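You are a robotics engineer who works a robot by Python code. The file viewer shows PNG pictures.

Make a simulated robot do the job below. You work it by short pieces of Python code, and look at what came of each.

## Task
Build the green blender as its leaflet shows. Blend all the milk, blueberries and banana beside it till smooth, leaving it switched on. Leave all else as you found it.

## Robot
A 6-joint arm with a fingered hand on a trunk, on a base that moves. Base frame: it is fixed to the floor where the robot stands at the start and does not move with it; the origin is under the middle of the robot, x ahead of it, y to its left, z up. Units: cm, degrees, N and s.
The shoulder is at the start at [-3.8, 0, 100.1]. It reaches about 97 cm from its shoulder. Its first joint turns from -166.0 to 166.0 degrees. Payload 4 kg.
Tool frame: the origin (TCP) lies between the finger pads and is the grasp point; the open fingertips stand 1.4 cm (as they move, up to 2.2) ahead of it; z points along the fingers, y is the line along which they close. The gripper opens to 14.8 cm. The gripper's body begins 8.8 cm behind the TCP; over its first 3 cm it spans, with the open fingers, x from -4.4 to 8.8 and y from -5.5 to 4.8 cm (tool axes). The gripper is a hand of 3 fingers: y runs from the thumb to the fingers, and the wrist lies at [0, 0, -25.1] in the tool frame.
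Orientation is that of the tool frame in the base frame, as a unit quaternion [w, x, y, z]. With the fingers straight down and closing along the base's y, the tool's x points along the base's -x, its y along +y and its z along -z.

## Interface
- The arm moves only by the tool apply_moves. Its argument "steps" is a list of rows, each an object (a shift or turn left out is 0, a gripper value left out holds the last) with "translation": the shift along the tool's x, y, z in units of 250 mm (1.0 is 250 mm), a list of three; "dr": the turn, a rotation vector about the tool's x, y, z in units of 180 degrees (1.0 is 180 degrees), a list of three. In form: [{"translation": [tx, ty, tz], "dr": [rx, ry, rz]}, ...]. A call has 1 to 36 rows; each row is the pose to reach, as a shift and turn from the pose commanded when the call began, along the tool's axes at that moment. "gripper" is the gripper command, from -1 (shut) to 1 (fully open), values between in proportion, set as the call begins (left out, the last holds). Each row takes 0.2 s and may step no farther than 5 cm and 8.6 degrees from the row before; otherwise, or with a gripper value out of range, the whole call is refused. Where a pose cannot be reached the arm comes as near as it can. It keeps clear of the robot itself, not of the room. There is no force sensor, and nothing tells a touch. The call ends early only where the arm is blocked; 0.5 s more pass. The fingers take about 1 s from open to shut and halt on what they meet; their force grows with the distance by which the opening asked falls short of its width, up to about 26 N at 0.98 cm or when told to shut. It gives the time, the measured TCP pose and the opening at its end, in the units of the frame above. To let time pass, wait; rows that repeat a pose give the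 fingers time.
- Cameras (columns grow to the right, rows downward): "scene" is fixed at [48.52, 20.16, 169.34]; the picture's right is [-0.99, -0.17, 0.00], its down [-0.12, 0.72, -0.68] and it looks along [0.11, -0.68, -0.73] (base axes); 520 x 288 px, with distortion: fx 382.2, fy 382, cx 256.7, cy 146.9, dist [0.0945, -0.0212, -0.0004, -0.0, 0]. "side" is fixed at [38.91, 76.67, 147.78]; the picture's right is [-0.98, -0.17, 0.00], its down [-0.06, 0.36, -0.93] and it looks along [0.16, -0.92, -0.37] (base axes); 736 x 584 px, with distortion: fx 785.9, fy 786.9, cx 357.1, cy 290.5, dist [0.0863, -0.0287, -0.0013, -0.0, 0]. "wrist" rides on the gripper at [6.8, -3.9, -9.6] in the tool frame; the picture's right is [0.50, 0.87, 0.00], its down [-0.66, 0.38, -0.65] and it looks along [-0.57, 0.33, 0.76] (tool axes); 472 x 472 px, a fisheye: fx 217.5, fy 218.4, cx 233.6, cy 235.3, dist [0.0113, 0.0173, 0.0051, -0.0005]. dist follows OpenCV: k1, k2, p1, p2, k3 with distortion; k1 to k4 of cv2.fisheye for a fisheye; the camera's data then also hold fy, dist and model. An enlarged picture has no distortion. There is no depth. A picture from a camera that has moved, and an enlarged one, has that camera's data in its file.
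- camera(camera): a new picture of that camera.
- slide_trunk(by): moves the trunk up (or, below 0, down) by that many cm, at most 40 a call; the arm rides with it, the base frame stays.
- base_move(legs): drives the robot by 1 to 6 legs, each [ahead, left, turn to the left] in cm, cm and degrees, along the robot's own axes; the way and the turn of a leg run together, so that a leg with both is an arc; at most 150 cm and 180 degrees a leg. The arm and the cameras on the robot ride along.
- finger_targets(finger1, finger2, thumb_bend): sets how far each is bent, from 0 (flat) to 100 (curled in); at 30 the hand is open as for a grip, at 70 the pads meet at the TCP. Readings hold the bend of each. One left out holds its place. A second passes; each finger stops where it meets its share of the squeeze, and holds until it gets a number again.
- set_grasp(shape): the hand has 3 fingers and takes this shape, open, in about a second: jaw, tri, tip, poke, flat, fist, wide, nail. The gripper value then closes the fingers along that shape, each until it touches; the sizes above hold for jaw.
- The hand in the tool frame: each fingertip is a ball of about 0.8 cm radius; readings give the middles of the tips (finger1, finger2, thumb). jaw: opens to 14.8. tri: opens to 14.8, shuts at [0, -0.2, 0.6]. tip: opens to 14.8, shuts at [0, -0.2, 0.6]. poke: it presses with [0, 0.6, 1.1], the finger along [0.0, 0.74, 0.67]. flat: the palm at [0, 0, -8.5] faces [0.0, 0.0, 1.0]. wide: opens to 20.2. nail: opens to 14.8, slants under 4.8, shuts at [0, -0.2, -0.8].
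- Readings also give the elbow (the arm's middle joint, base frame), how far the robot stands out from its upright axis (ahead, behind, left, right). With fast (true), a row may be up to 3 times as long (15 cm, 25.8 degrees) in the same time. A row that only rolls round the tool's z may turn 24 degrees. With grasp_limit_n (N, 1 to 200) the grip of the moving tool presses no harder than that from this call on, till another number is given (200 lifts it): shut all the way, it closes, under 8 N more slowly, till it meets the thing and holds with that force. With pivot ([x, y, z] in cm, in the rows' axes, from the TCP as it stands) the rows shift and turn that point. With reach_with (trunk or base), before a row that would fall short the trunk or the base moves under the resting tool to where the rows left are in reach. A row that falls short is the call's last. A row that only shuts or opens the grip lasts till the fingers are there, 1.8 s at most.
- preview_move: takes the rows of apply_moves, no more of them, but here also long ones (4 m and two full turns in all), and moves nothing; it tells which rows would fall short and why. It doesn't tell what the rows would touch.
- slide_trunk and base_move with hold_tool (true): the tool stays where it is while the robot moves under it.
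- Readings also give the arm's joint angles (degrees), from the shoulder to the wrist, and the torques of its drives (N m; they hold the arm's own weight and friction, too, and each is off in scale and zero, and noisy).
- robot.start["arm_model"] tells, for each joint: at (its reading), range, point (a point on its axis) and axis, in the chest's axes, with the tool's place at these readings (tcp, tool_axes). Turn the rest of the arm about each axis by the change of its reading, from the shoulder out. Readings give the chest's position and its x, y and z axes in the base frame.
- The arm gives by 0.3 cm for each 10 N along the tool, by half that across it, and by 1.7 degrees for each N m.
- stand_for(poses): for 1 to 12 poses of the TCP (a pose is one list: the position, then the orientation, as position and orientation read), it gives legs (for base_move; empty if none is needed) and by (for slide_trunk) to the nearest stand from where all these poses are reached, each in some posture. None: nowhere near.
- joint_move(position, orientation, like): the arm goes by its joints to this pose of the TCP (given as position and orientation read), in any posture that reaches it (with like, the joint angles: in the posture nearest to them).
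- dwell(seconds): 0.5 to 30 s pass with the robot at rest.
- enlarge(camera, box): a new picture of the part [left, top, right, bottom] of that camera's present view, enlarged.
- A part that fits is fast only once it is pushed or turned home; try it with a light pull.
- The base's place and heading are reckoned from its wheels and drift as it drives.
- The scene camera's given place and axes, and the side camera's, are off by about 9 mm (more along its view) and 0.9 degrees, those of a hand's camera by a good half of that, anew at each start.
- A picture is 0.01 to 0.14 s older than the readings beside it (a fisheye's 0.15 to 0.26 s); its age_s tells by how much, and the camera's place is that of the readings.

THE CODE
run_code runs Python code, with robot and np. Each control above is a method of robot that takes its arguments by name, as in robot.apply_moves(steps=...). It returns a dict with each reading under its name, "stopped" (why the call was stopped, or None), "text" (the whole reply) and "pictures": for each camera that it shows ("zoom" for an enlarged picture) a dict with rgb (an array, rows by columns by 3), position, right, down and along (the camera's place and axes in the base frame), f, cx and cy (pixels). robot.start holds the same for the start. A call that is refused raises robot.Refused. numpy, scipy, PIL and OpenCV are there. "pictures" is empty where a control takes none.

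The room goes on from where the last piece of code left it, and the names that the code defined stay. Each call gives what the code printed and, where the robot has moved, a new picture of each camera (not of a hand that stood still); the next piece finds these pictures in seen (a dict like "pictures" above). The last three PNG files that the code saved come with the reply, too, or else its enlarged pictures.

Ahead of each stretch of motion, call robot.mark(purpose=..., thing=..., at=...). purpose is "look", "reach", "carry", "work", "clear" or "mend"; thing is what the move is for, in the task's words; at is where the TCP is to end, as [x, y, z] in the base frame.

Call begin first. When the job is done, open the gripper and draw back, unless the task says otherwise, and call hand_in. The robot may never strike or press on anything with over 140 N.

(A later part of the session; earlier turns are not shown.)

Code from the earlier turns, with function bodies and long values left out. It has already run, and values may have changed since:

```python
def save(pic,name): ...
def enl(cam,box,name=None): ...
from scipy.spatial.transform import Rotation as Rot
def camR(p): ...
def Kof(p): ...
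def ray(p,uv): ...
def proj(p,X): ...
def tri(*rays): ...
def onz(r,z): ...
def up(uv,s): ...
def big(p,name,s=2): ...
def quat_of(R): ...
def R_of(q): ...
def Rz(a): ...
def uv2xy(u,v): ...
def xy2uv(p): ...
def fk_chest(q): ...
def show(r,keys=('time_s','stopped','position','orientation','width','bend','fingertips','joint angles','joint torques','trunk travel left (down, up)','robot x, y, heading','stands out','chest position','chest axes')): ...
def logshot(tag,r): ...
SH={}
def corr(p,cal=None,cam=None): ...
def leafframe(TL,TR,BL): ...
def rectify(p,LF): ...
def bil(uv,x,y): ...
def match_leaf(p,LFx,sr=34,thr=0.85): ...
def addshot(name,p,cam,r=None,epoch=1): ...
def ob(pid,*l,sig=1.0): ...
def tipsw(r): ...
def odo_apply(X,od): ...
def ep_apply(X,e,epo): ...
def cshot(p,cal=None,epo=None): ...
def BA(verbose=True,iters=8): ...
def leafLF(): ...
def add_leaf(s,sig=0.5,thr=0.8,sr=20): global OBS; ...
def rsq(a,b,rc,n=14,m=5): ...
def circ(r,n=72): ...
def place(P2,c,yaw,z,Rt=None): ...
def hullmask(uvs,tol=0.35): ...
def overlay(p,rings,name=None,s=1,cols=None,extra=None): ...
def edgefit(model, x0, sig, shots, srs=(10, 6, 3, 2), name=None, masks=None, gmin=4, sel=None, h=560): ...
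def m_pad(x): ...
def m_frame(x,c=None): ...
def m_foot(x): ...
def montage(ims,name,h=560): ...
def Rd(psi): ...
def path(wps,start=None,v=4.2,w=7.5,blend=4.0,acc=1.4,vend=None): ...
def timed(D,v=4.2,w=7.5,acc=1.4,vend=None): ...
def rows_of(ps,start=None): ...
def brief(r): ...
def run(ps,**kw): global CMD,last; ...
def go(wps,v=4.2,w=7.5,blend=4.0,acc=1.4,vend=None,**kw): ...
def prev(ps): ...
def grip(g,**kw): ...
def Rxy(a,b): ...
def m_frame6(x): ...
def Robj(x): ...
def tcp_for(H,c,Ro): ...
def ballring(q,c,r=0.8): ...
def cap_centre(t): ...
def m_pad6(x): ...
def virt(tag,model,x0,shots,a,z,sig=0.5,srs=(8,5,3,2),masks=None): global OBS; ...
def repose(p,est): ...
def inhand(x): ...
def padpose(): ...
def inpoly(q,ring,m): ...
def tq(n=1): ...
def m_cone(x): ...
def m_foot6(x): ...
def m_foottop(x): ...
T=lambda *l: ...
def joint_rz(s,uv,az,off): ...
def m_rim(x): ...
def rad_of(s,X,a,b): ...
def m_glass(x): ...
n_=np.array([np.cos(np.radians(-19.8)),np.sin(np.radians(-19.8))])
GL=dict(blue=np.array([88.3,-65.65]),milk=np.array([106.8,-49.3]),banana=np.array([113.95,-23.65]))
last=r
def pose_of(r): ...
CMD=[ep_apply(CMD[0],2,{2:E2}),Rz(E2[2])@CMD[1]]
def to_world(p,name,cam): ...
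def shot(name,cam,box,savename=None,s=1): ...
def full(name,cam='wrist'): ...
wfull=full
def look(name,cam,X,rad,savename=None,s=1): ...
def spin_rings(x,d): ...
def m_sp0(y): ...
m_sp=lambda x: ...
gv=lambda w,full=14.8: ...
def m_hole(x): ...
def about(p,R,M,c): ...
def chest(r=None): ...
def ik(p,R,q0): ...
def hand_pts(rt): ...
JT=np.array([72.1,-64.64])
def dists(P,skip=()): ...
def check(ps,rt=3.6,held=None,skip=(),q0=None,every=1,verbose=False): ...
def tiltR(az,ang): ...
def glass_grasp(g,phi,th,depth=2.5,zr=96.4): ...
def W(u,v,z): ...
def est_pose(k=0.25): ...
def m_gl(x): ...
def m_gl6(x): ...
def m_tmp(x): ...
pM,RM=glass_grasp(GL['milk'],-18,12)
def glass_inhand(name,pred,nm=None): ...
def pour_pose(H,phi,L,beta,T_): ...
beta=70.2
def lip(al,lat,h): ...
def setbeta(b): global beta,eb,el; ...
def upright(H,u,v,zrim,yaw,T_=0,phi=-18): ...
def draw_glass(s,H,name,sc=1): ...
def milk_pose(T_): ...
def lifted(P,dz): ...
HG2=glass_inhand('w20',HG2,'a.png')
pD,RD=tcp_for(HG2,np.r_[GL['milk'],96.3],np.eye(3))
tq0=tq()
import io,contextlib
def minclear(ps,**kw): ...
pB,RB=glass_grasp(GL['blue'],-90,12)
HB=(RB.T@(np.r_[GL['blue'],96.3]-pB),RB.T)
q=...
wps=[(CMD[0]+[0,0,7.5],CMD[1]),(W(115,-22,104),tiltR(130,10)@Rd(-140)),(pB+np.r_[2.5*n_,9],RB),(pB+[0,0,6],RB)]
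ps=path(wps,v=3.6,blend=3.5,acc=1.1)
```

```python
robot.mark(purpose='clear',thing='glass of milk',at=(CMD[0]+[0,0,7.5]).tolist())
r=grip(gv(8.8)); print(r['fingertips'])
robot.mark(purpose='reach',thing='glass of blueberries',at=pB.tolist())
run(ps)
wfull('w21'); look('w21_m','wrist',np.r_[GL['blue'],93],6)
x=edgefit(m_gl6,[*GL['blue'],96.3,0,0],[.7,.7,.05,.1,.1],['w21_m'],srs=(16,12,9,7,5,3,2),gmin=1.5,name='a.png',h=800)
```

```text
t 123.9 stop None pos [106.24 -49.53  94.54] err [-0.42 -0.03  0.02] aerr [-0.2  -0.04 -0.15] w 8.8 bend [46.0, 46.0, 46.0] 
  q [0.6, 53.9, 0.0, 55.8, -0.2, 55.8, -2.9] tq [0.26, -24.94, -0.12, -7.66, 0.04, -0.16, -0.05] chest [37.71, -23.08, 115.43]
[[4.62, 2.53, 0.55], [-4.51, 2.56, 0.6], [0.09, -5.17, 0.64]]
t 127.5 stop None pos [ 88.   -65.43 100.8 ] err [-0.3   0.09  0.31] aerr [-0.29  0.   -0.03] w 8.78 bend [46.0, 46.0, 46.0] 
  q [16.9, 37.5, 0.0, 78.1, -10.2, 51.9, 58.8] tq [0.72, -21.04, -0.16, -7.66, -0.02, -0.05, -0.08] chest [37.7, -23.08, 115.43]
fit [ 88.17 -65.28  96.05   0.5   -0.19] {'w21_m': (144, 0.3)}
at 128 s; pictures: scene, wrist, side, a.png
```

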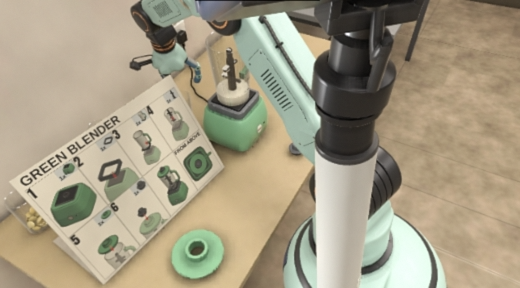

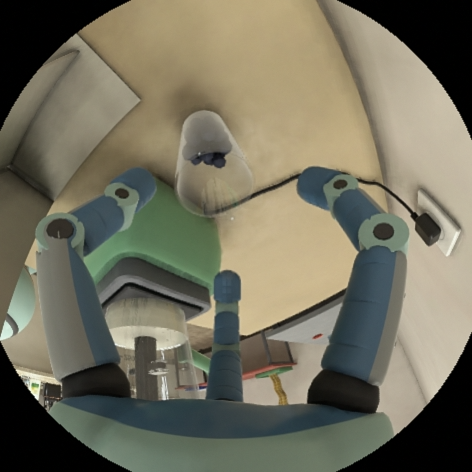

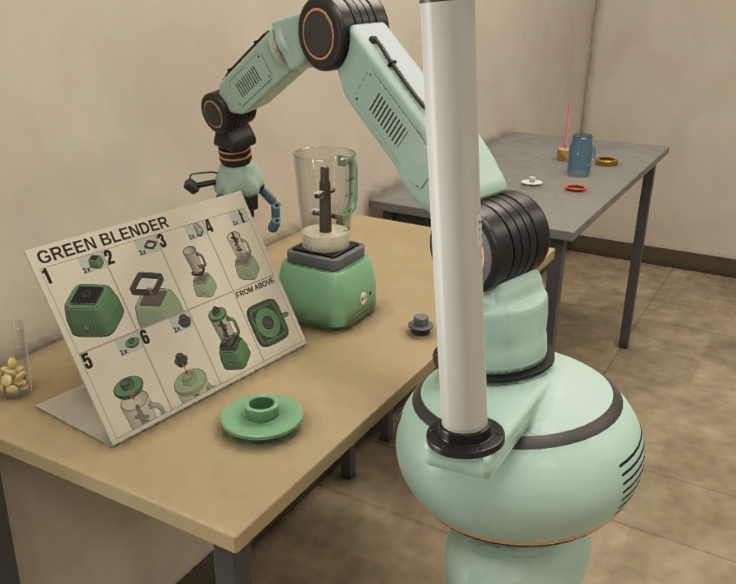

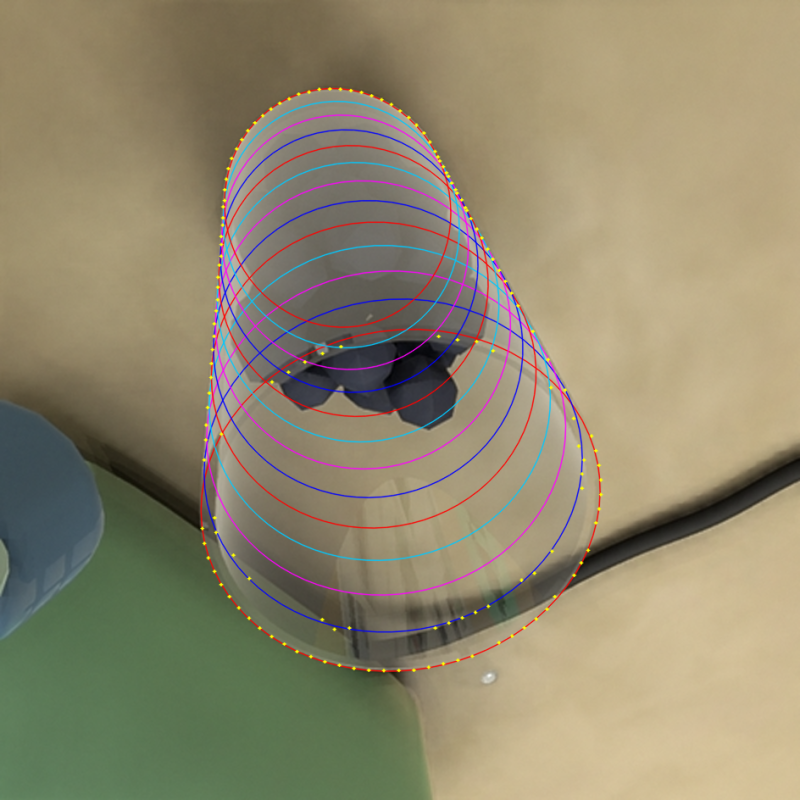

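```python
GL['blue']=x[:2].copy(); pB,RB=glass_grasp(GL['blue'],-90,12,zr=96.3)
robot.mark(purpose='reach',thing='glass of blueberries',at=pB.tolist())
go([(pB+[0,0,4],RB),(pB,RB)],v=2.2,acc=0.9,blend=1.5)
r=grip(-1,grasp_limit_n=18); print(r['fingertips'])
HB0=(RB.T@(np.r_[GL['blue'],96.1]-pB),RB.T)
HBt=glass_inhand('w22',HB0); ZBT=(est_pose()[0]+est_pose()[1]@HBt[0]); print('rim on table',ZBT)
robot.mark(purpose='carry',thing='glass of blueberries',at=[76,-64.6,124])
go([(pB+[0.3,0,3],RB)],v=1.5,acc=.6); print(last['fingertips'])
HB=glass_inhand('w22',HBt,'a.png')
def sol_pose(H,phi,T_):
    return pour_pose(H,phi,lip(np.interp(T_,[25,60,85,120],[-6.0,-3.2,-2.4,-2.0]),0,np.interp(T_,[25,60,80,98,105,115,125,135],[7.5,4.6,3.2,2.9,3.4,4.6,6.0,7.6])),beta,T_)
wps=[upright(HB,107,-33,106,0,0,-90),upright(HB,107,-36,120,-25,0,-90),upright(HB,102,-39,127,-70,15,-90),sol_pose(HB,-90,35),sol_pose(HB,-90,60),sol_pose(HB,-90,75)]
ps=path(wps,v=3.6,w=6.5,blend=4,acc=0.9); check(ps,held=HB,skip=('blue',)); prev(ps)
```

```text
t 129.2 stop None pos [ 87.83 -65.04  94.57] err [-0.35  0.11  0.18] aerr [-0.17  0.11 -0.04] w 8.78 bend [46.0, 46.0, 46.0] 
  q [16.6, 42.1, 0.0, 80.6, -11.5, 45.1, 60.9] tq [0.47, -21.8, -0.17, -7.41, -0.12, -0.1, 0.0] chest [37.7, -23.08, 115.43]
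t 131.1 stop None pos [ 87.84 -65.04  94.57] err [-0.34  0.11  0.18] aerr [-0.17  0.11 -0.04] w 5.15 bend [55.0, 57.0, 56.0] 
  q [16.6, 42.1, 0.0, 80.6, -11.5, 45.1, 60.9] tq [0.68, -21.77, -0.23, -7.18, -0.07, -0.13, -0.11] chest [37.71, -23.08, 115.43]
[[3.11, 1.8, 0.55], [-2.79, 1.6, 0.6], [-0.01, -3.24, 0.58]]
fit [ 0.28  0.07  0.27 -0.01  0.14] {'w22': (145, 0.27)}
rim on table [ 88.37 -65.17  96.42]
t 132.4 stop None pos [ 88.31 -65.02  97.57] err [-0.17  0.13  0.18] aerr [-0.17  0.11 -0.04] w 5.2 bend [56.0, 57.0, 56.0] 
  q [16.5, 40.0, 0.0, 79.2, -10.8, 48.5, 60.0] tq [0.64, -22.45, 0.07, -7.95, -0.2, -0.09, -0.02] chest [37.72, -23.09, 115.43]
[[2.97, 1.86, 0.44], [-2.84, 1.58, 0.54], [-0.05, -3.2, 0.5]]
fit [-0.25  0.01  0.03 -1.31 -0.38] {'w22': (144, 0.27)}
n 28 ikerr 0.00 qmin [ 17.   9.   0.  22. -10.  50.  57.] qmax [ 52.  47.   0. 111.  81. 105. 117.] maxstep [ 3.  7.  0. 14.  9.  9. 10.]
    {('hand', 'leaf'): (4.2, 0), ('hand', 'base'): (4.1, 0), ('glass', 'table'): (3.4, 0), ('glass', 'base'): (4.8, 0), ('glass', 'jug'): (2.7, 25), ('hand', 'jug'): (2.8, 26)}
every row is in reach
fingertips at the last pose, as now bent (base frame): [[77.3, -67.4, 121.4], [77.4, -61.6, 121.5], [79.5, -64.3, 125.9]]
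at 132 s; pictures: scene, wrist, side, a.png
```

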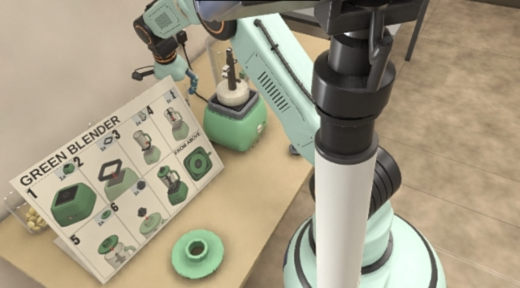

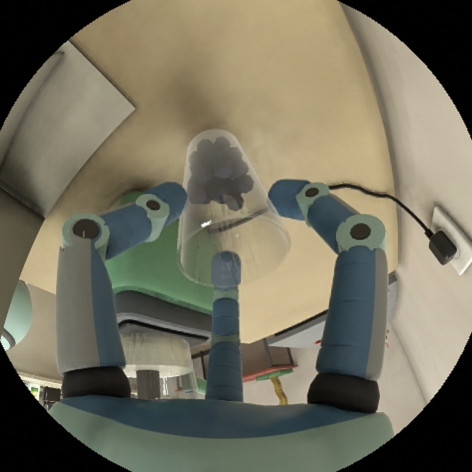

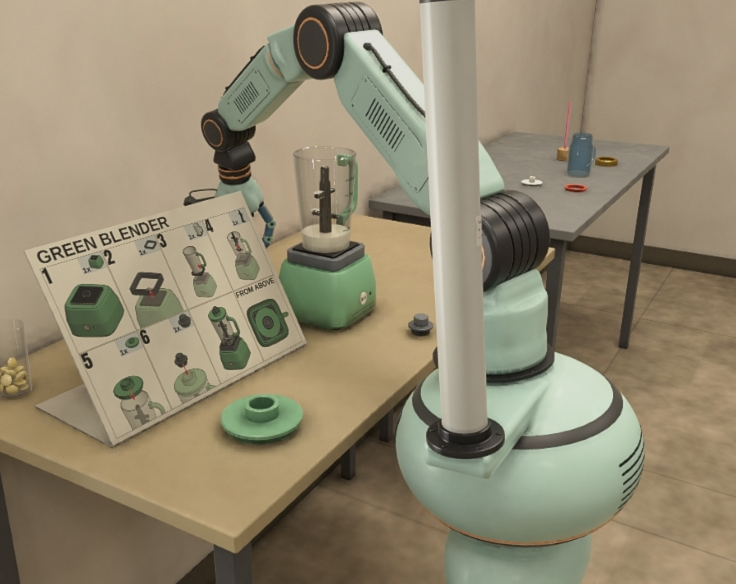

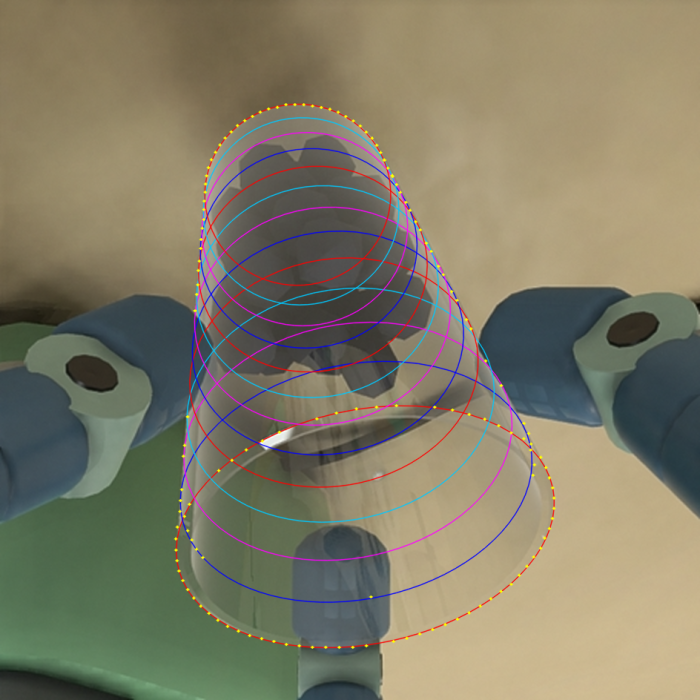

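```python
wps=[upright(HB,106.3,-32.5,106,0,0,-90),upright(HB,105,-35,118.5,-22,0,-90),upright(HB,100.5,-37.5,125.8,-62,14,-90),sol_pose(HB,-90,35),sol_pose(HB,-90,52),sol_pose(HB,-90,65)]
ps=path(wps,v=3.6,w=6.5,blend=4,acc=0.9); check(ps,held=HB,skip=('blue',))
run(ps); print(last['fingertips'])
HB=glass_inhand('w23',HB,'a.png')
look('sd_g','side',np.r_[JT,119],13); draw_glass('sd_g',HB,'b.png',2); wfull('w23f'); draw_glass('w23f',HB,'c.png',2);
```

```text
n 26 ikerr 0.00 qmin [ 17.   9.   0.  43. -10.  49.  57.] qmax [ 48.  40.   0. 105.  68.  95. 116.] maxstep [3. 4. 0. 8. 9. 6. 9.]
    {('hand', 'leaf'): (4.0, 1), ('hand', 'base'): (4.0, 0), ('glass', 'table'): (3.4, 0), ('glass', 'base'): (4.7, 0), ('hand', 'jug'): (3.1, 25), ('glass', 'jug'): (2.9, 25)}
t 138.1 stop None pos [ 78.12 -64.27 123.32] err [-0.1   0.34  0.19] aerr [ 0.01 -0.01 -0.1 ] w 5.12 bend [55.0, 57.0, 57.0] 
  q [48.7, 8.3, 0.0, 105.9, 67.9, 59.8, 75.6] tq [0.62, -13.2, 0.05, -8.45, 0.88, 0.28, -0.03] chest [37.71, -23.1, 115.43]
[[3.0, 1.88, 0.46], [-2.72, 1.63, 0.5], [-0.02, -3.16, 0.55]]
fit [ 0.18 -0.06  0.04 -1.16  0.47] {'w23': (113, 0.59)}
at 139 s; pictures: scene, wrist, side, a.png, b.png, c.png
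```

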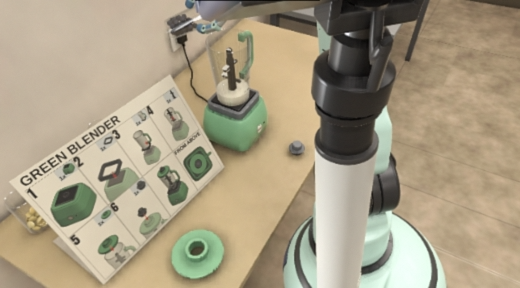

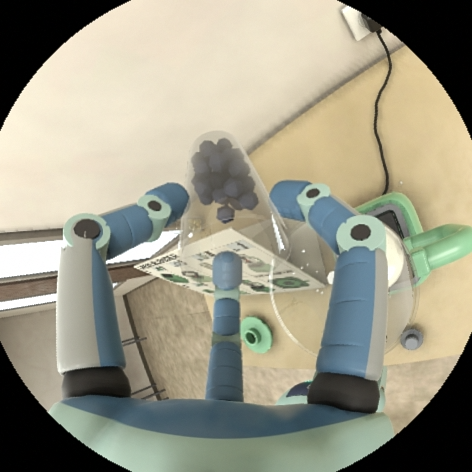

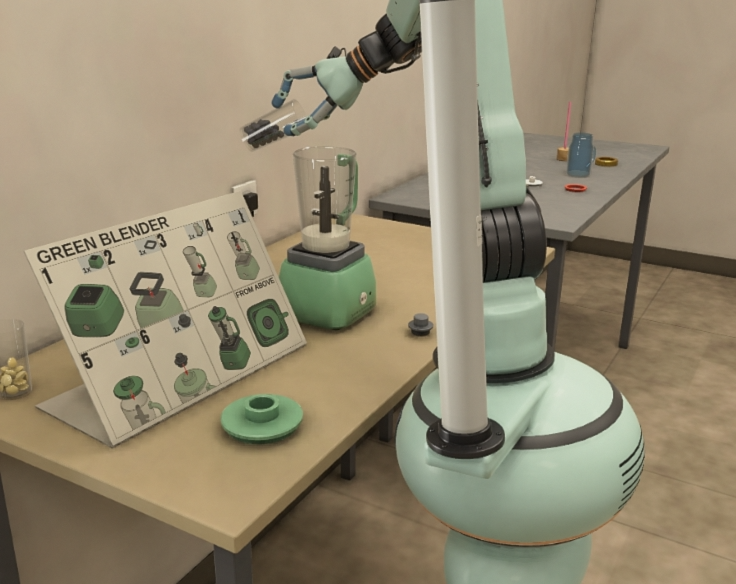

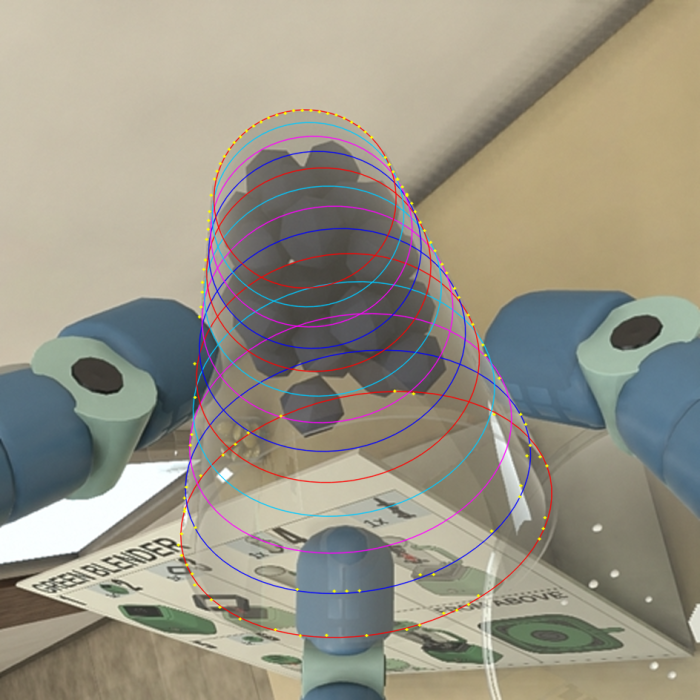

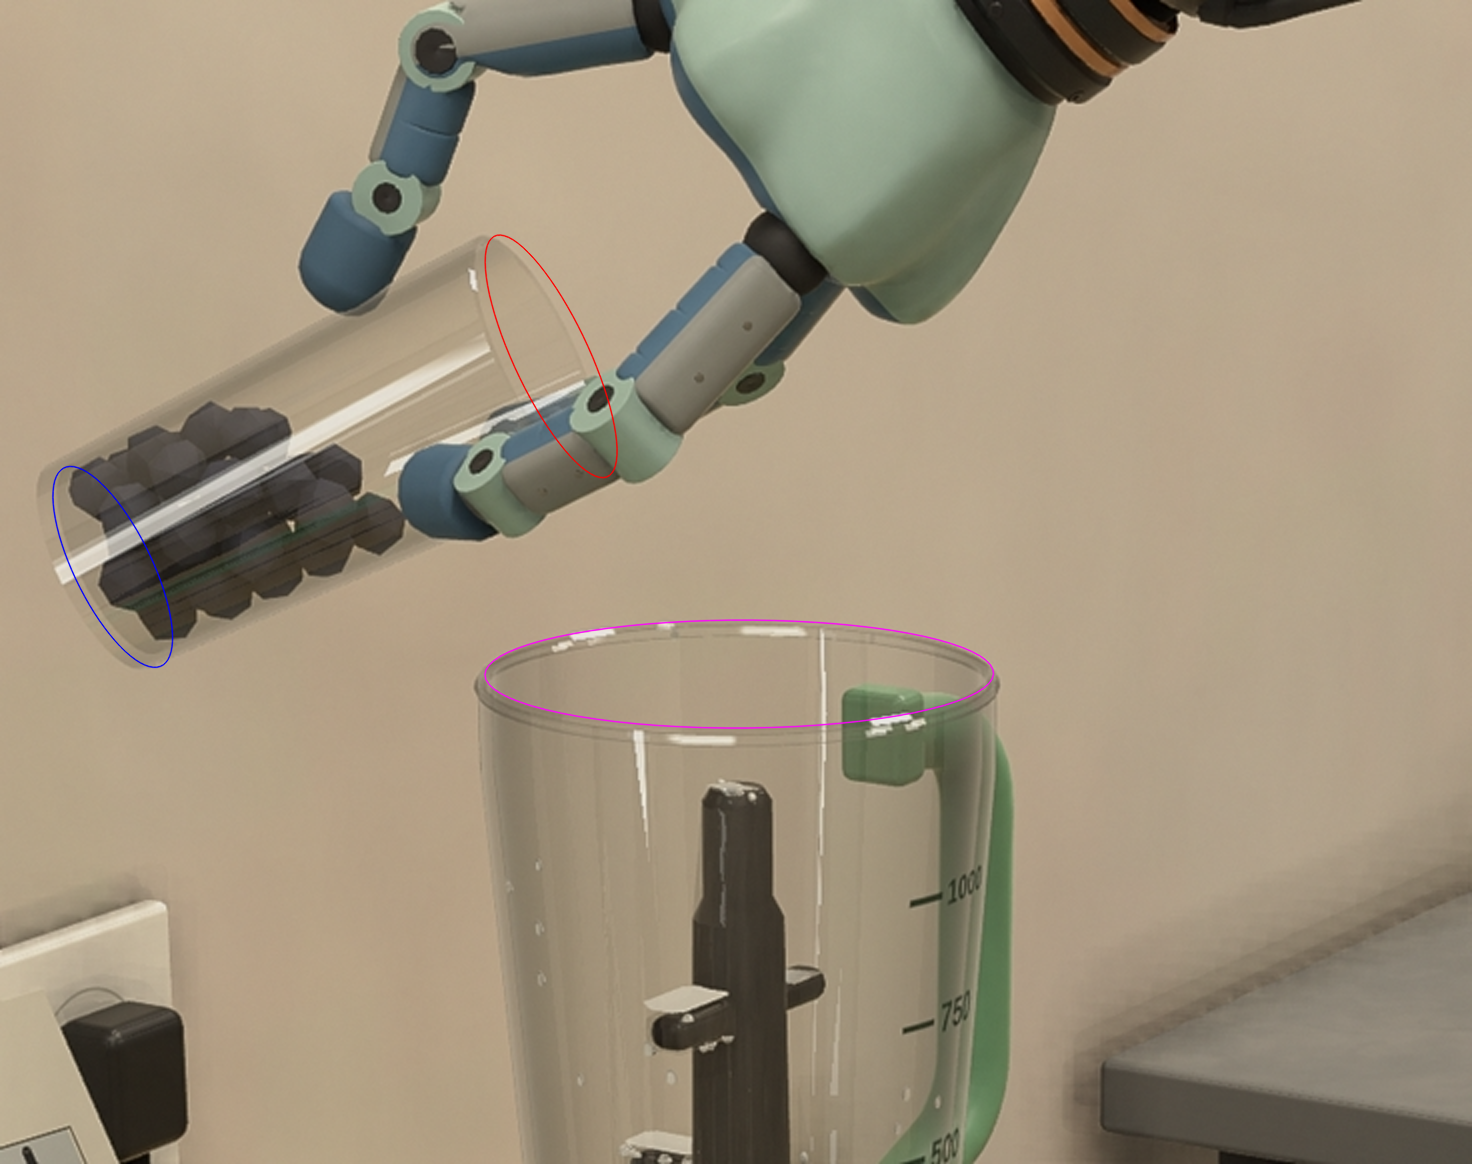

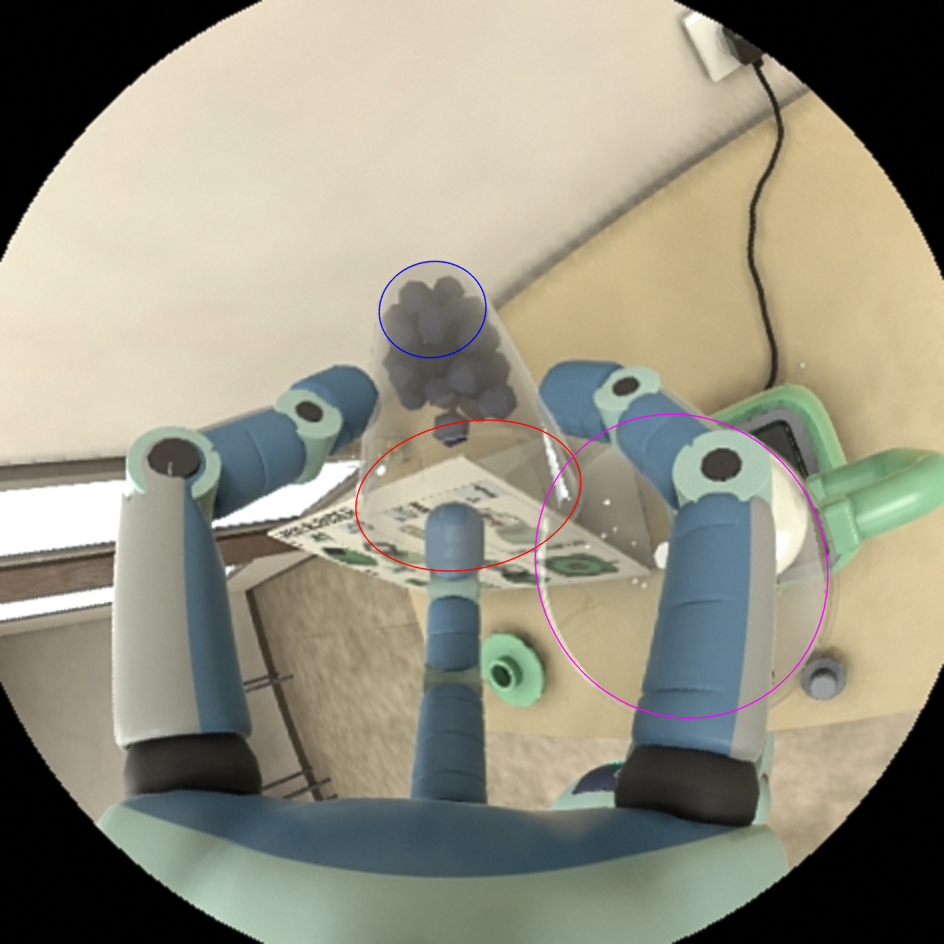

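```python
def sol_pose(H,phi,T_):
    return pour_pose(H,phi,lip(np.interp(T_,[25,60,80,120],[-6.0,-3.0,-2.0,-1.9]),0,np.interp(T_,[25,60,75,88,98,105,115,125,135],[7.5,4.6,2.9,2.0,2.2,3.1,4.5,6.0,7.8])),beta,T_)
Ts=list(np.arange(67,82,2.5))+list(np.arange(82,112.1,1.2))
ps=[sol_pose(HB,-90,T_) for T_ in Ts]; check(ps,held=HB,skip=('blue',),every=2)
robot.mark(purpose='work',thing='blueberries',at=ps[-1][0].tolist())
run(ps)
look('sd_g','side',np.r_[JT,112],17,'a.png',2)
```

```text
n 32 ikerr 0.00 qmin [ 50.   9.   0. 108.  73.  60.  32.] qmax [ 56.  23.   0. 122. 111.  97.  70.] maxstep [2. 2. 0. 3. 7. 4. 7.]
    {('hand', 'jug'): (0.8, 26), ('glass', 'jug'): (1.9, 10), ('hand', 'handle'): (3.0, 18), ('glass', 'spindle'): (4.7, 12)}
t 145.4 stop None pos [ 74.44 -64.25 124.9 ] err [-0.33  0.2   0.17] aerr [-0.06 -0.15 -0.05] w 5.08 bend [55.0, 57.0, 57.0] 
  q [56.5, 23.2, 0.0, 122.2, 110.6, 97.7, 32.0] tq [0.9, -15.02, 0.01, -5.49, 0.72, 1.17, -0.11] chest [37.71, -23.09, 115.43]
at 146 s; pictures: scene, wrist, side, a.png
```

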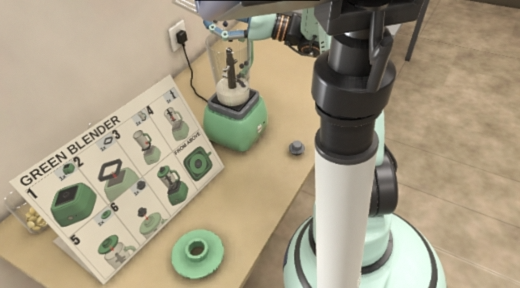

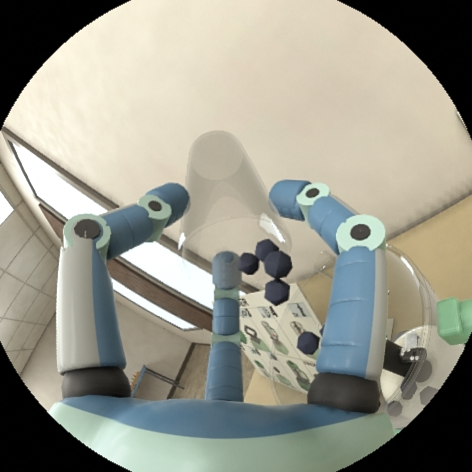

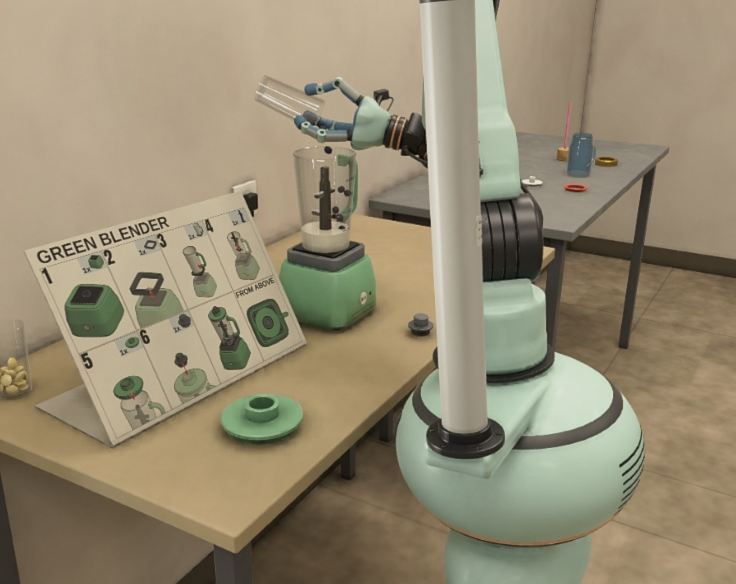

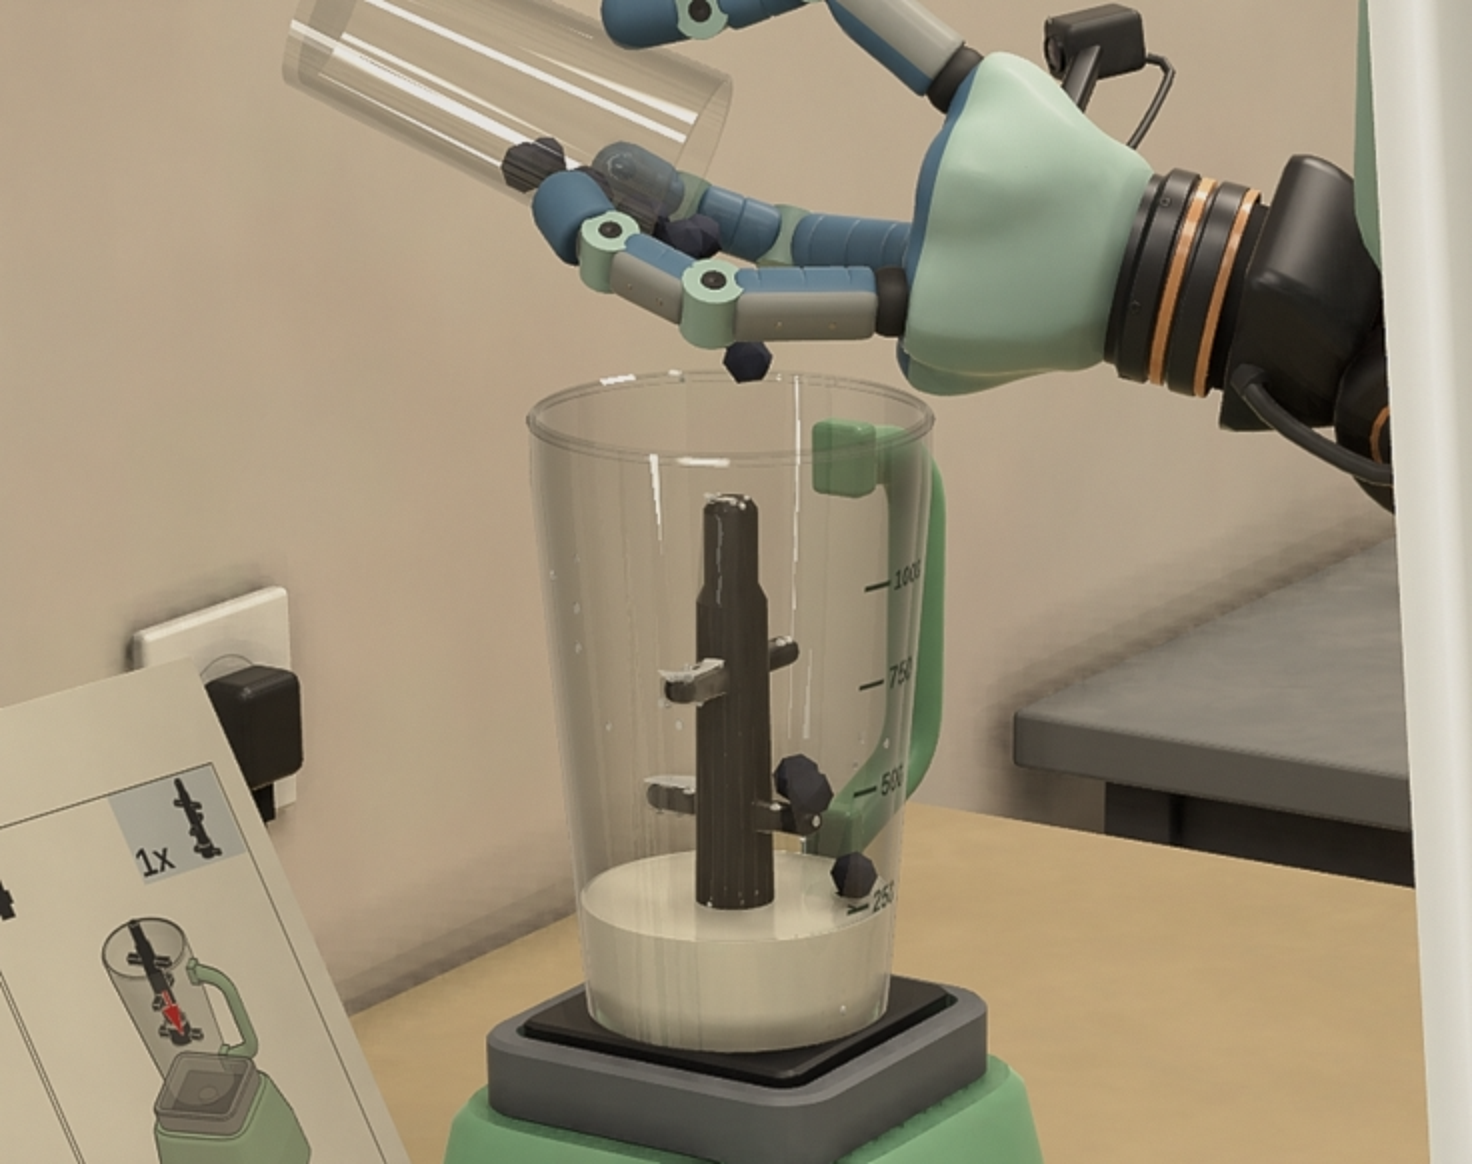

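```python
look('sd_g','side',np.r_[JT,114],18,'a.png',2); wfull('w24'); big(SH['w24'],'b.png',2); print(robot.camera(camera='side')['text'][:200])
```

```text
taken
at 148 s; pictures: a.png, b.png
```

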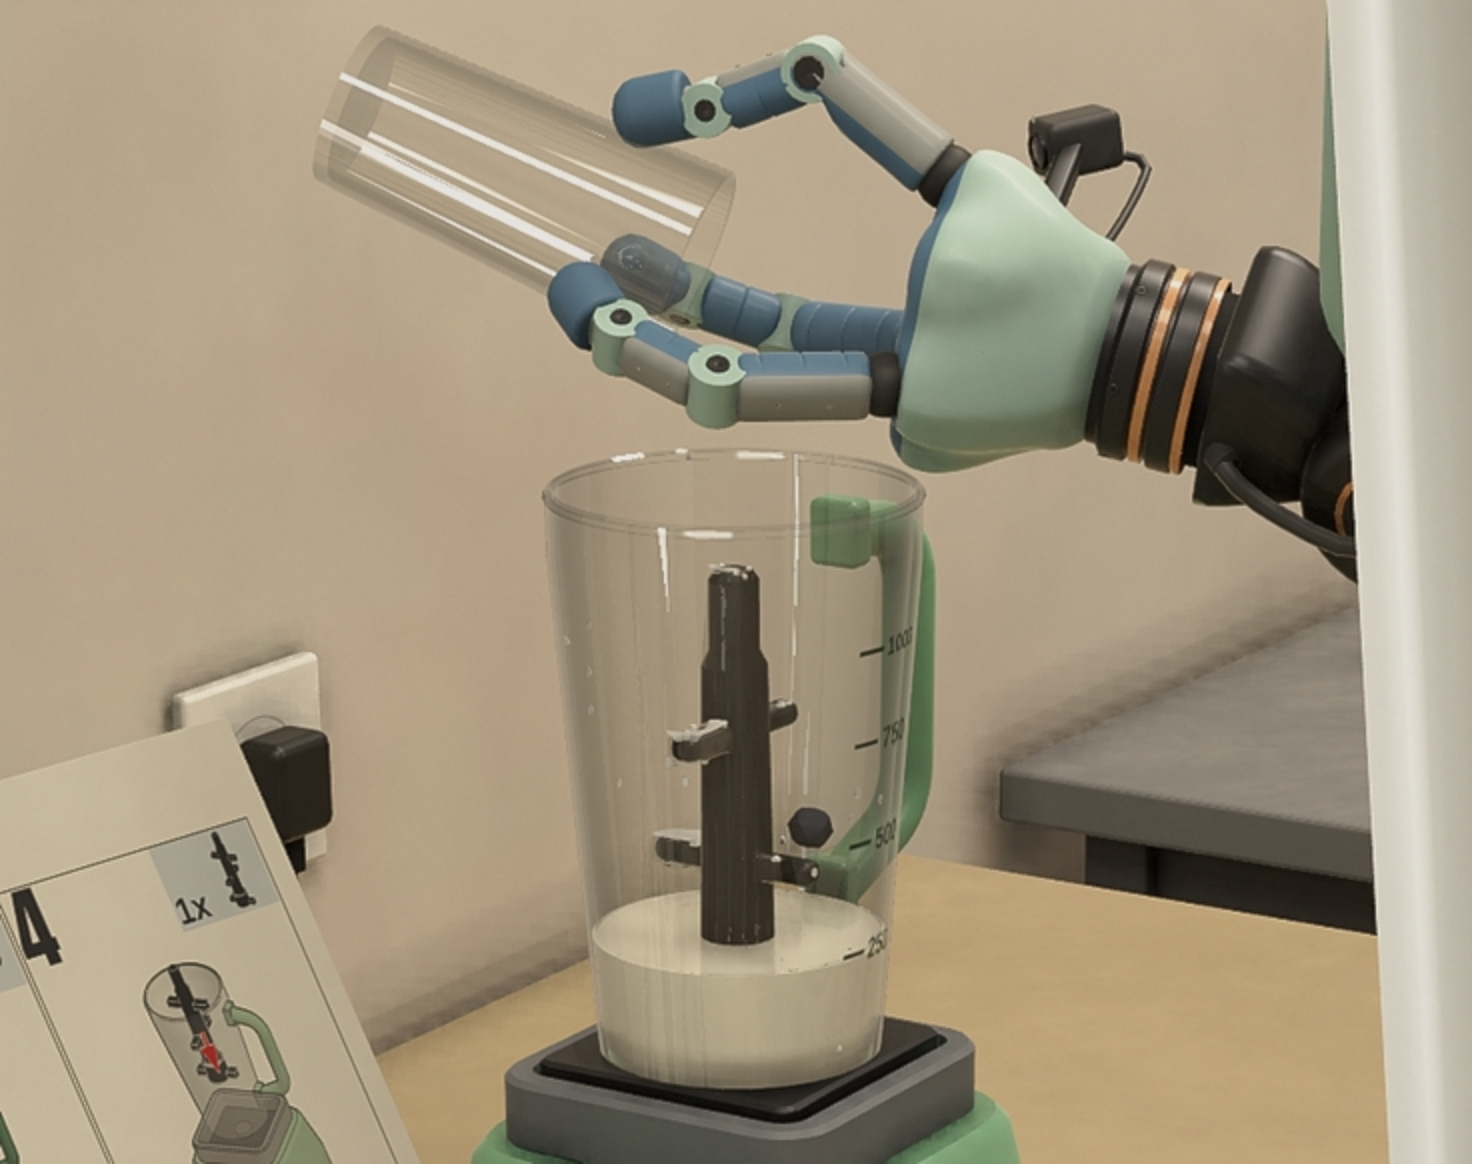

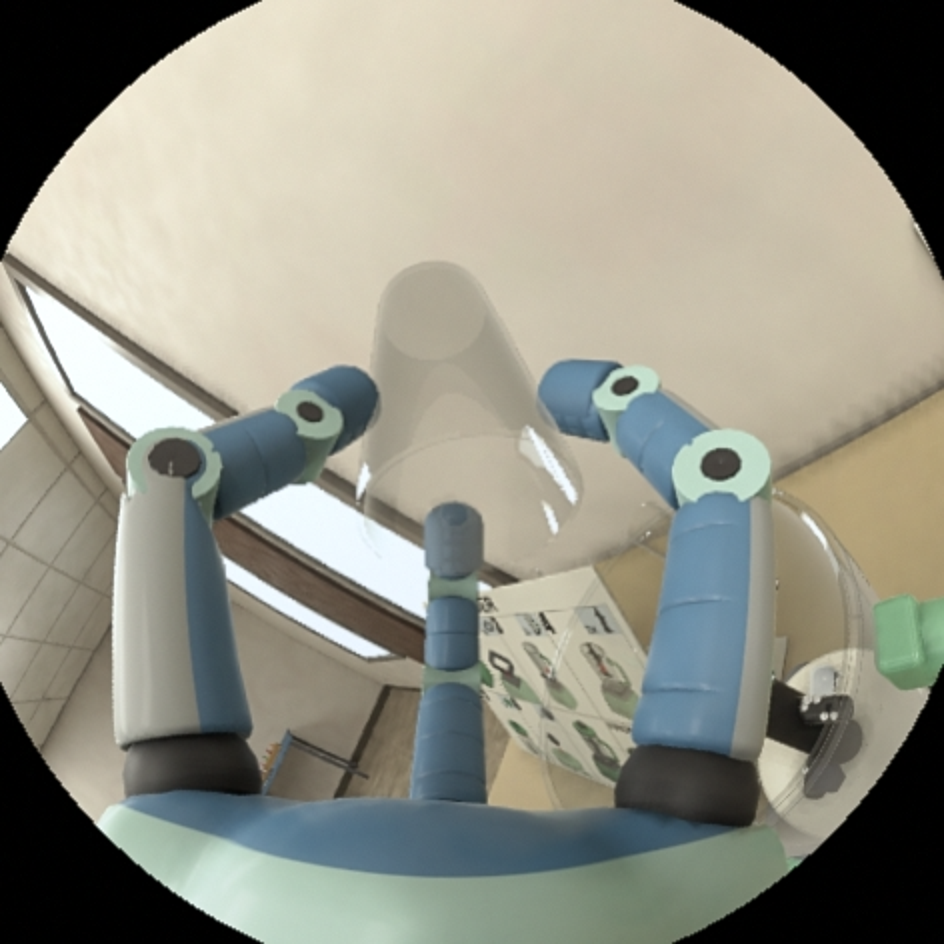

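```python
HB2=glass_inhand('w25',HB)
home=np.r_[GL['blue'],96.4]
pD,RD=tcp_for(HB2,home,np.eye(3)); print(pD,pB,np.degrees(Rot.from_matrix(RD@RB.T).as_rotvec()))
wps=[lifted(sol_pose(HB2,-90,90),2.3),lifted(sol_pose(HB2,-90,60),0.8),sol_pose(HB2,-90,35),upright(HB2,100.5,-37.5,125.8,-62,14,-90),upright(HB2,105,-35,118.5,-22,0,-90),upright(HB2,105.8,-32,106,0,0,-90),(pD+[0,0,3],RD),(pD+[0,0,1.2],RD)]
ps=path(wps,v=4.0,w=7.2,blend=4,acc=1.1); check(ps,held=HB2,skip=('blue',))
robot.mark(purpose='carry',thing='glass of blueberries',at=pD.tolist())
run(ps)
HB2=glass_inhand('w25',HB2,'a.png'); pD,RD=tcp_for(HB2,home,np.eye(3)); print(pD,np.degrees(Rot.from_matrix(RD@RB.T).as_rotvec()))
tq0=tq()
go([(np.r_[CMD[0][:2],pD[2]-0.15],RD)],v=0.5,acc=0.5); print(tq()-tq0)
```

```text
fit [-0.02 -0.05  0.07  0.13 -0.43] {'w25': (124, 0.62)}
[ 87.98 -65.05  94.29] [ 88.17 -65.15  94.39] [ 2.35  0.2  -0.  ]
n 30 ikerr 0.00 qmin [17.  8.  0. 44. -8. 48. 33.] qmax [ 57.  42.   0. 122. 110.  96. 115.] maxstep [ 3.  4.  0.  8. 11.  7. 10.]
    {('hand', 'jug'): (1.0, 0), ('hand', 'handle'): (4.2, 0), ('glass', 'jug'): (3.3, 9), ('hand', 'leaf'): (3.2, 29), ('glass', 'base'): (4.3, 29), ('hand', 'base'): (2.7, 29), ('glass', 'table'): (1.0, 29)}
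t 154.1 stop None pos [ 87.65 -65.1   95.62] err [-0.34 -0.05  0.13] aerr [-0.22  0.13 -0.29] w 5.04 bend [56.0, 57.0, 57.0] 
  q [17.4, 41.6, 0.0, 79.0, -8.6, 48.4, 57.9] tq [1.14, -22.35, 0.03, -7.2, -0.05, -0.2, -0.1] chest [37.61, -22.93, 115.42]
fit [-0.14  0.15  0.09 -0.89  0.07] {'w25': (143, 0.25)}
[ 88.13 -65.16  94.2 ] [3.24 0.13 0.  ]
t 155.1 stop None pos [ 87.78 -65.    94.46] err [-0.21  0.05  0.41] aerr [-0.18 -0.03 -0.27] w 5.03 bend [56.0, 57.0, 57.0] 
  q [17.7, 42.9, 0.0, 78.8, -7.2, 47.6, 56.8] tq [0.73, -20.08, 0.02, -5.77, 0.13, 0.24, -0.07] chest [37.57, -22.91, 115.43]
[-0.41  2.27 -0.01  1.43  0.18  0.44  0.03]
at 155 s; pictures: scene, wrist, side, a.png
```

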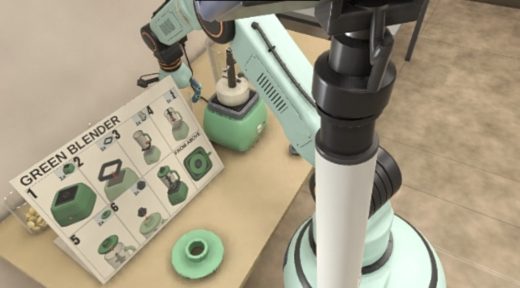

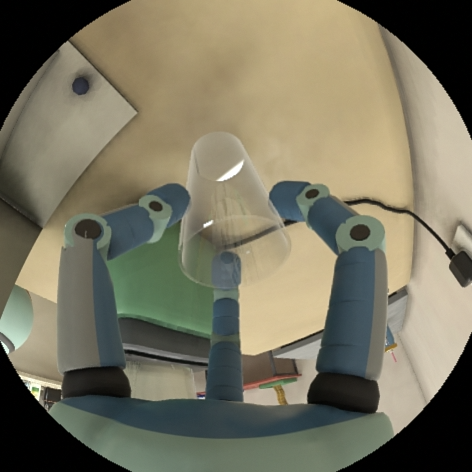

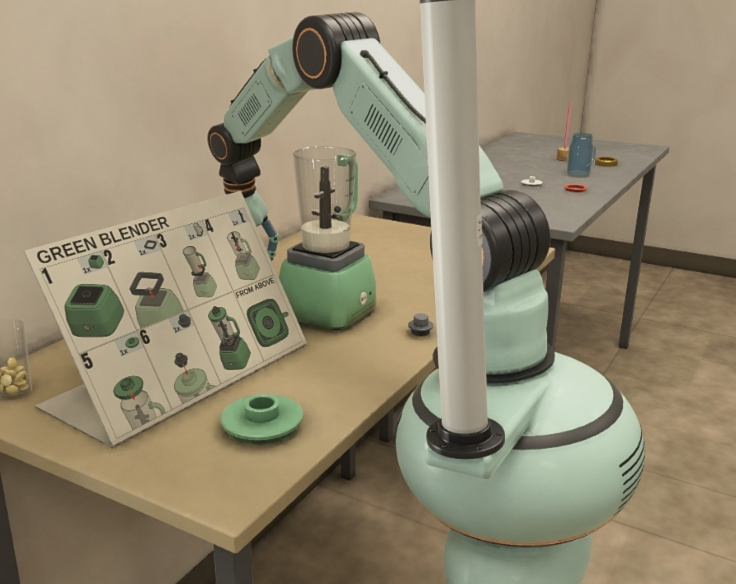

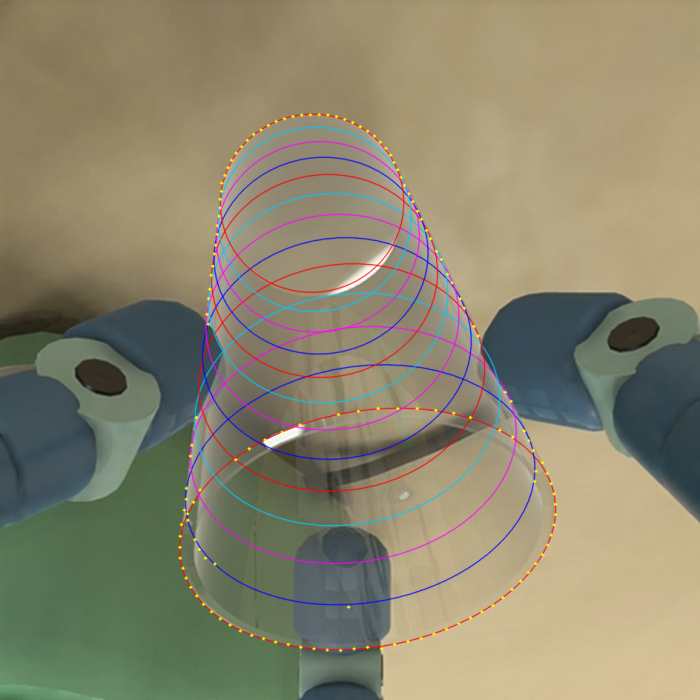

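```python
wfull('w26'); shot('w26_b','wrist',[20,35,150,160],'a.png',2)
b=onz(ray(cshot(SH['w26']),(80,86)),85.9); print(b,xy2uv(b))
print('foot corner',xy2uv(onz(ray(cshot(SH['w26']),(137,112)),85.2)))
big(full('scx','scene'),'b.png',3); big(full('sdx','side'),'c.png',2)
```

```text
[ 89.67 -52.27  85.9 ] [102.07 -18.8 ]
foot corner [103.09 -23.71]
at 155 s; pictures: a.png, b.png, c.png
```

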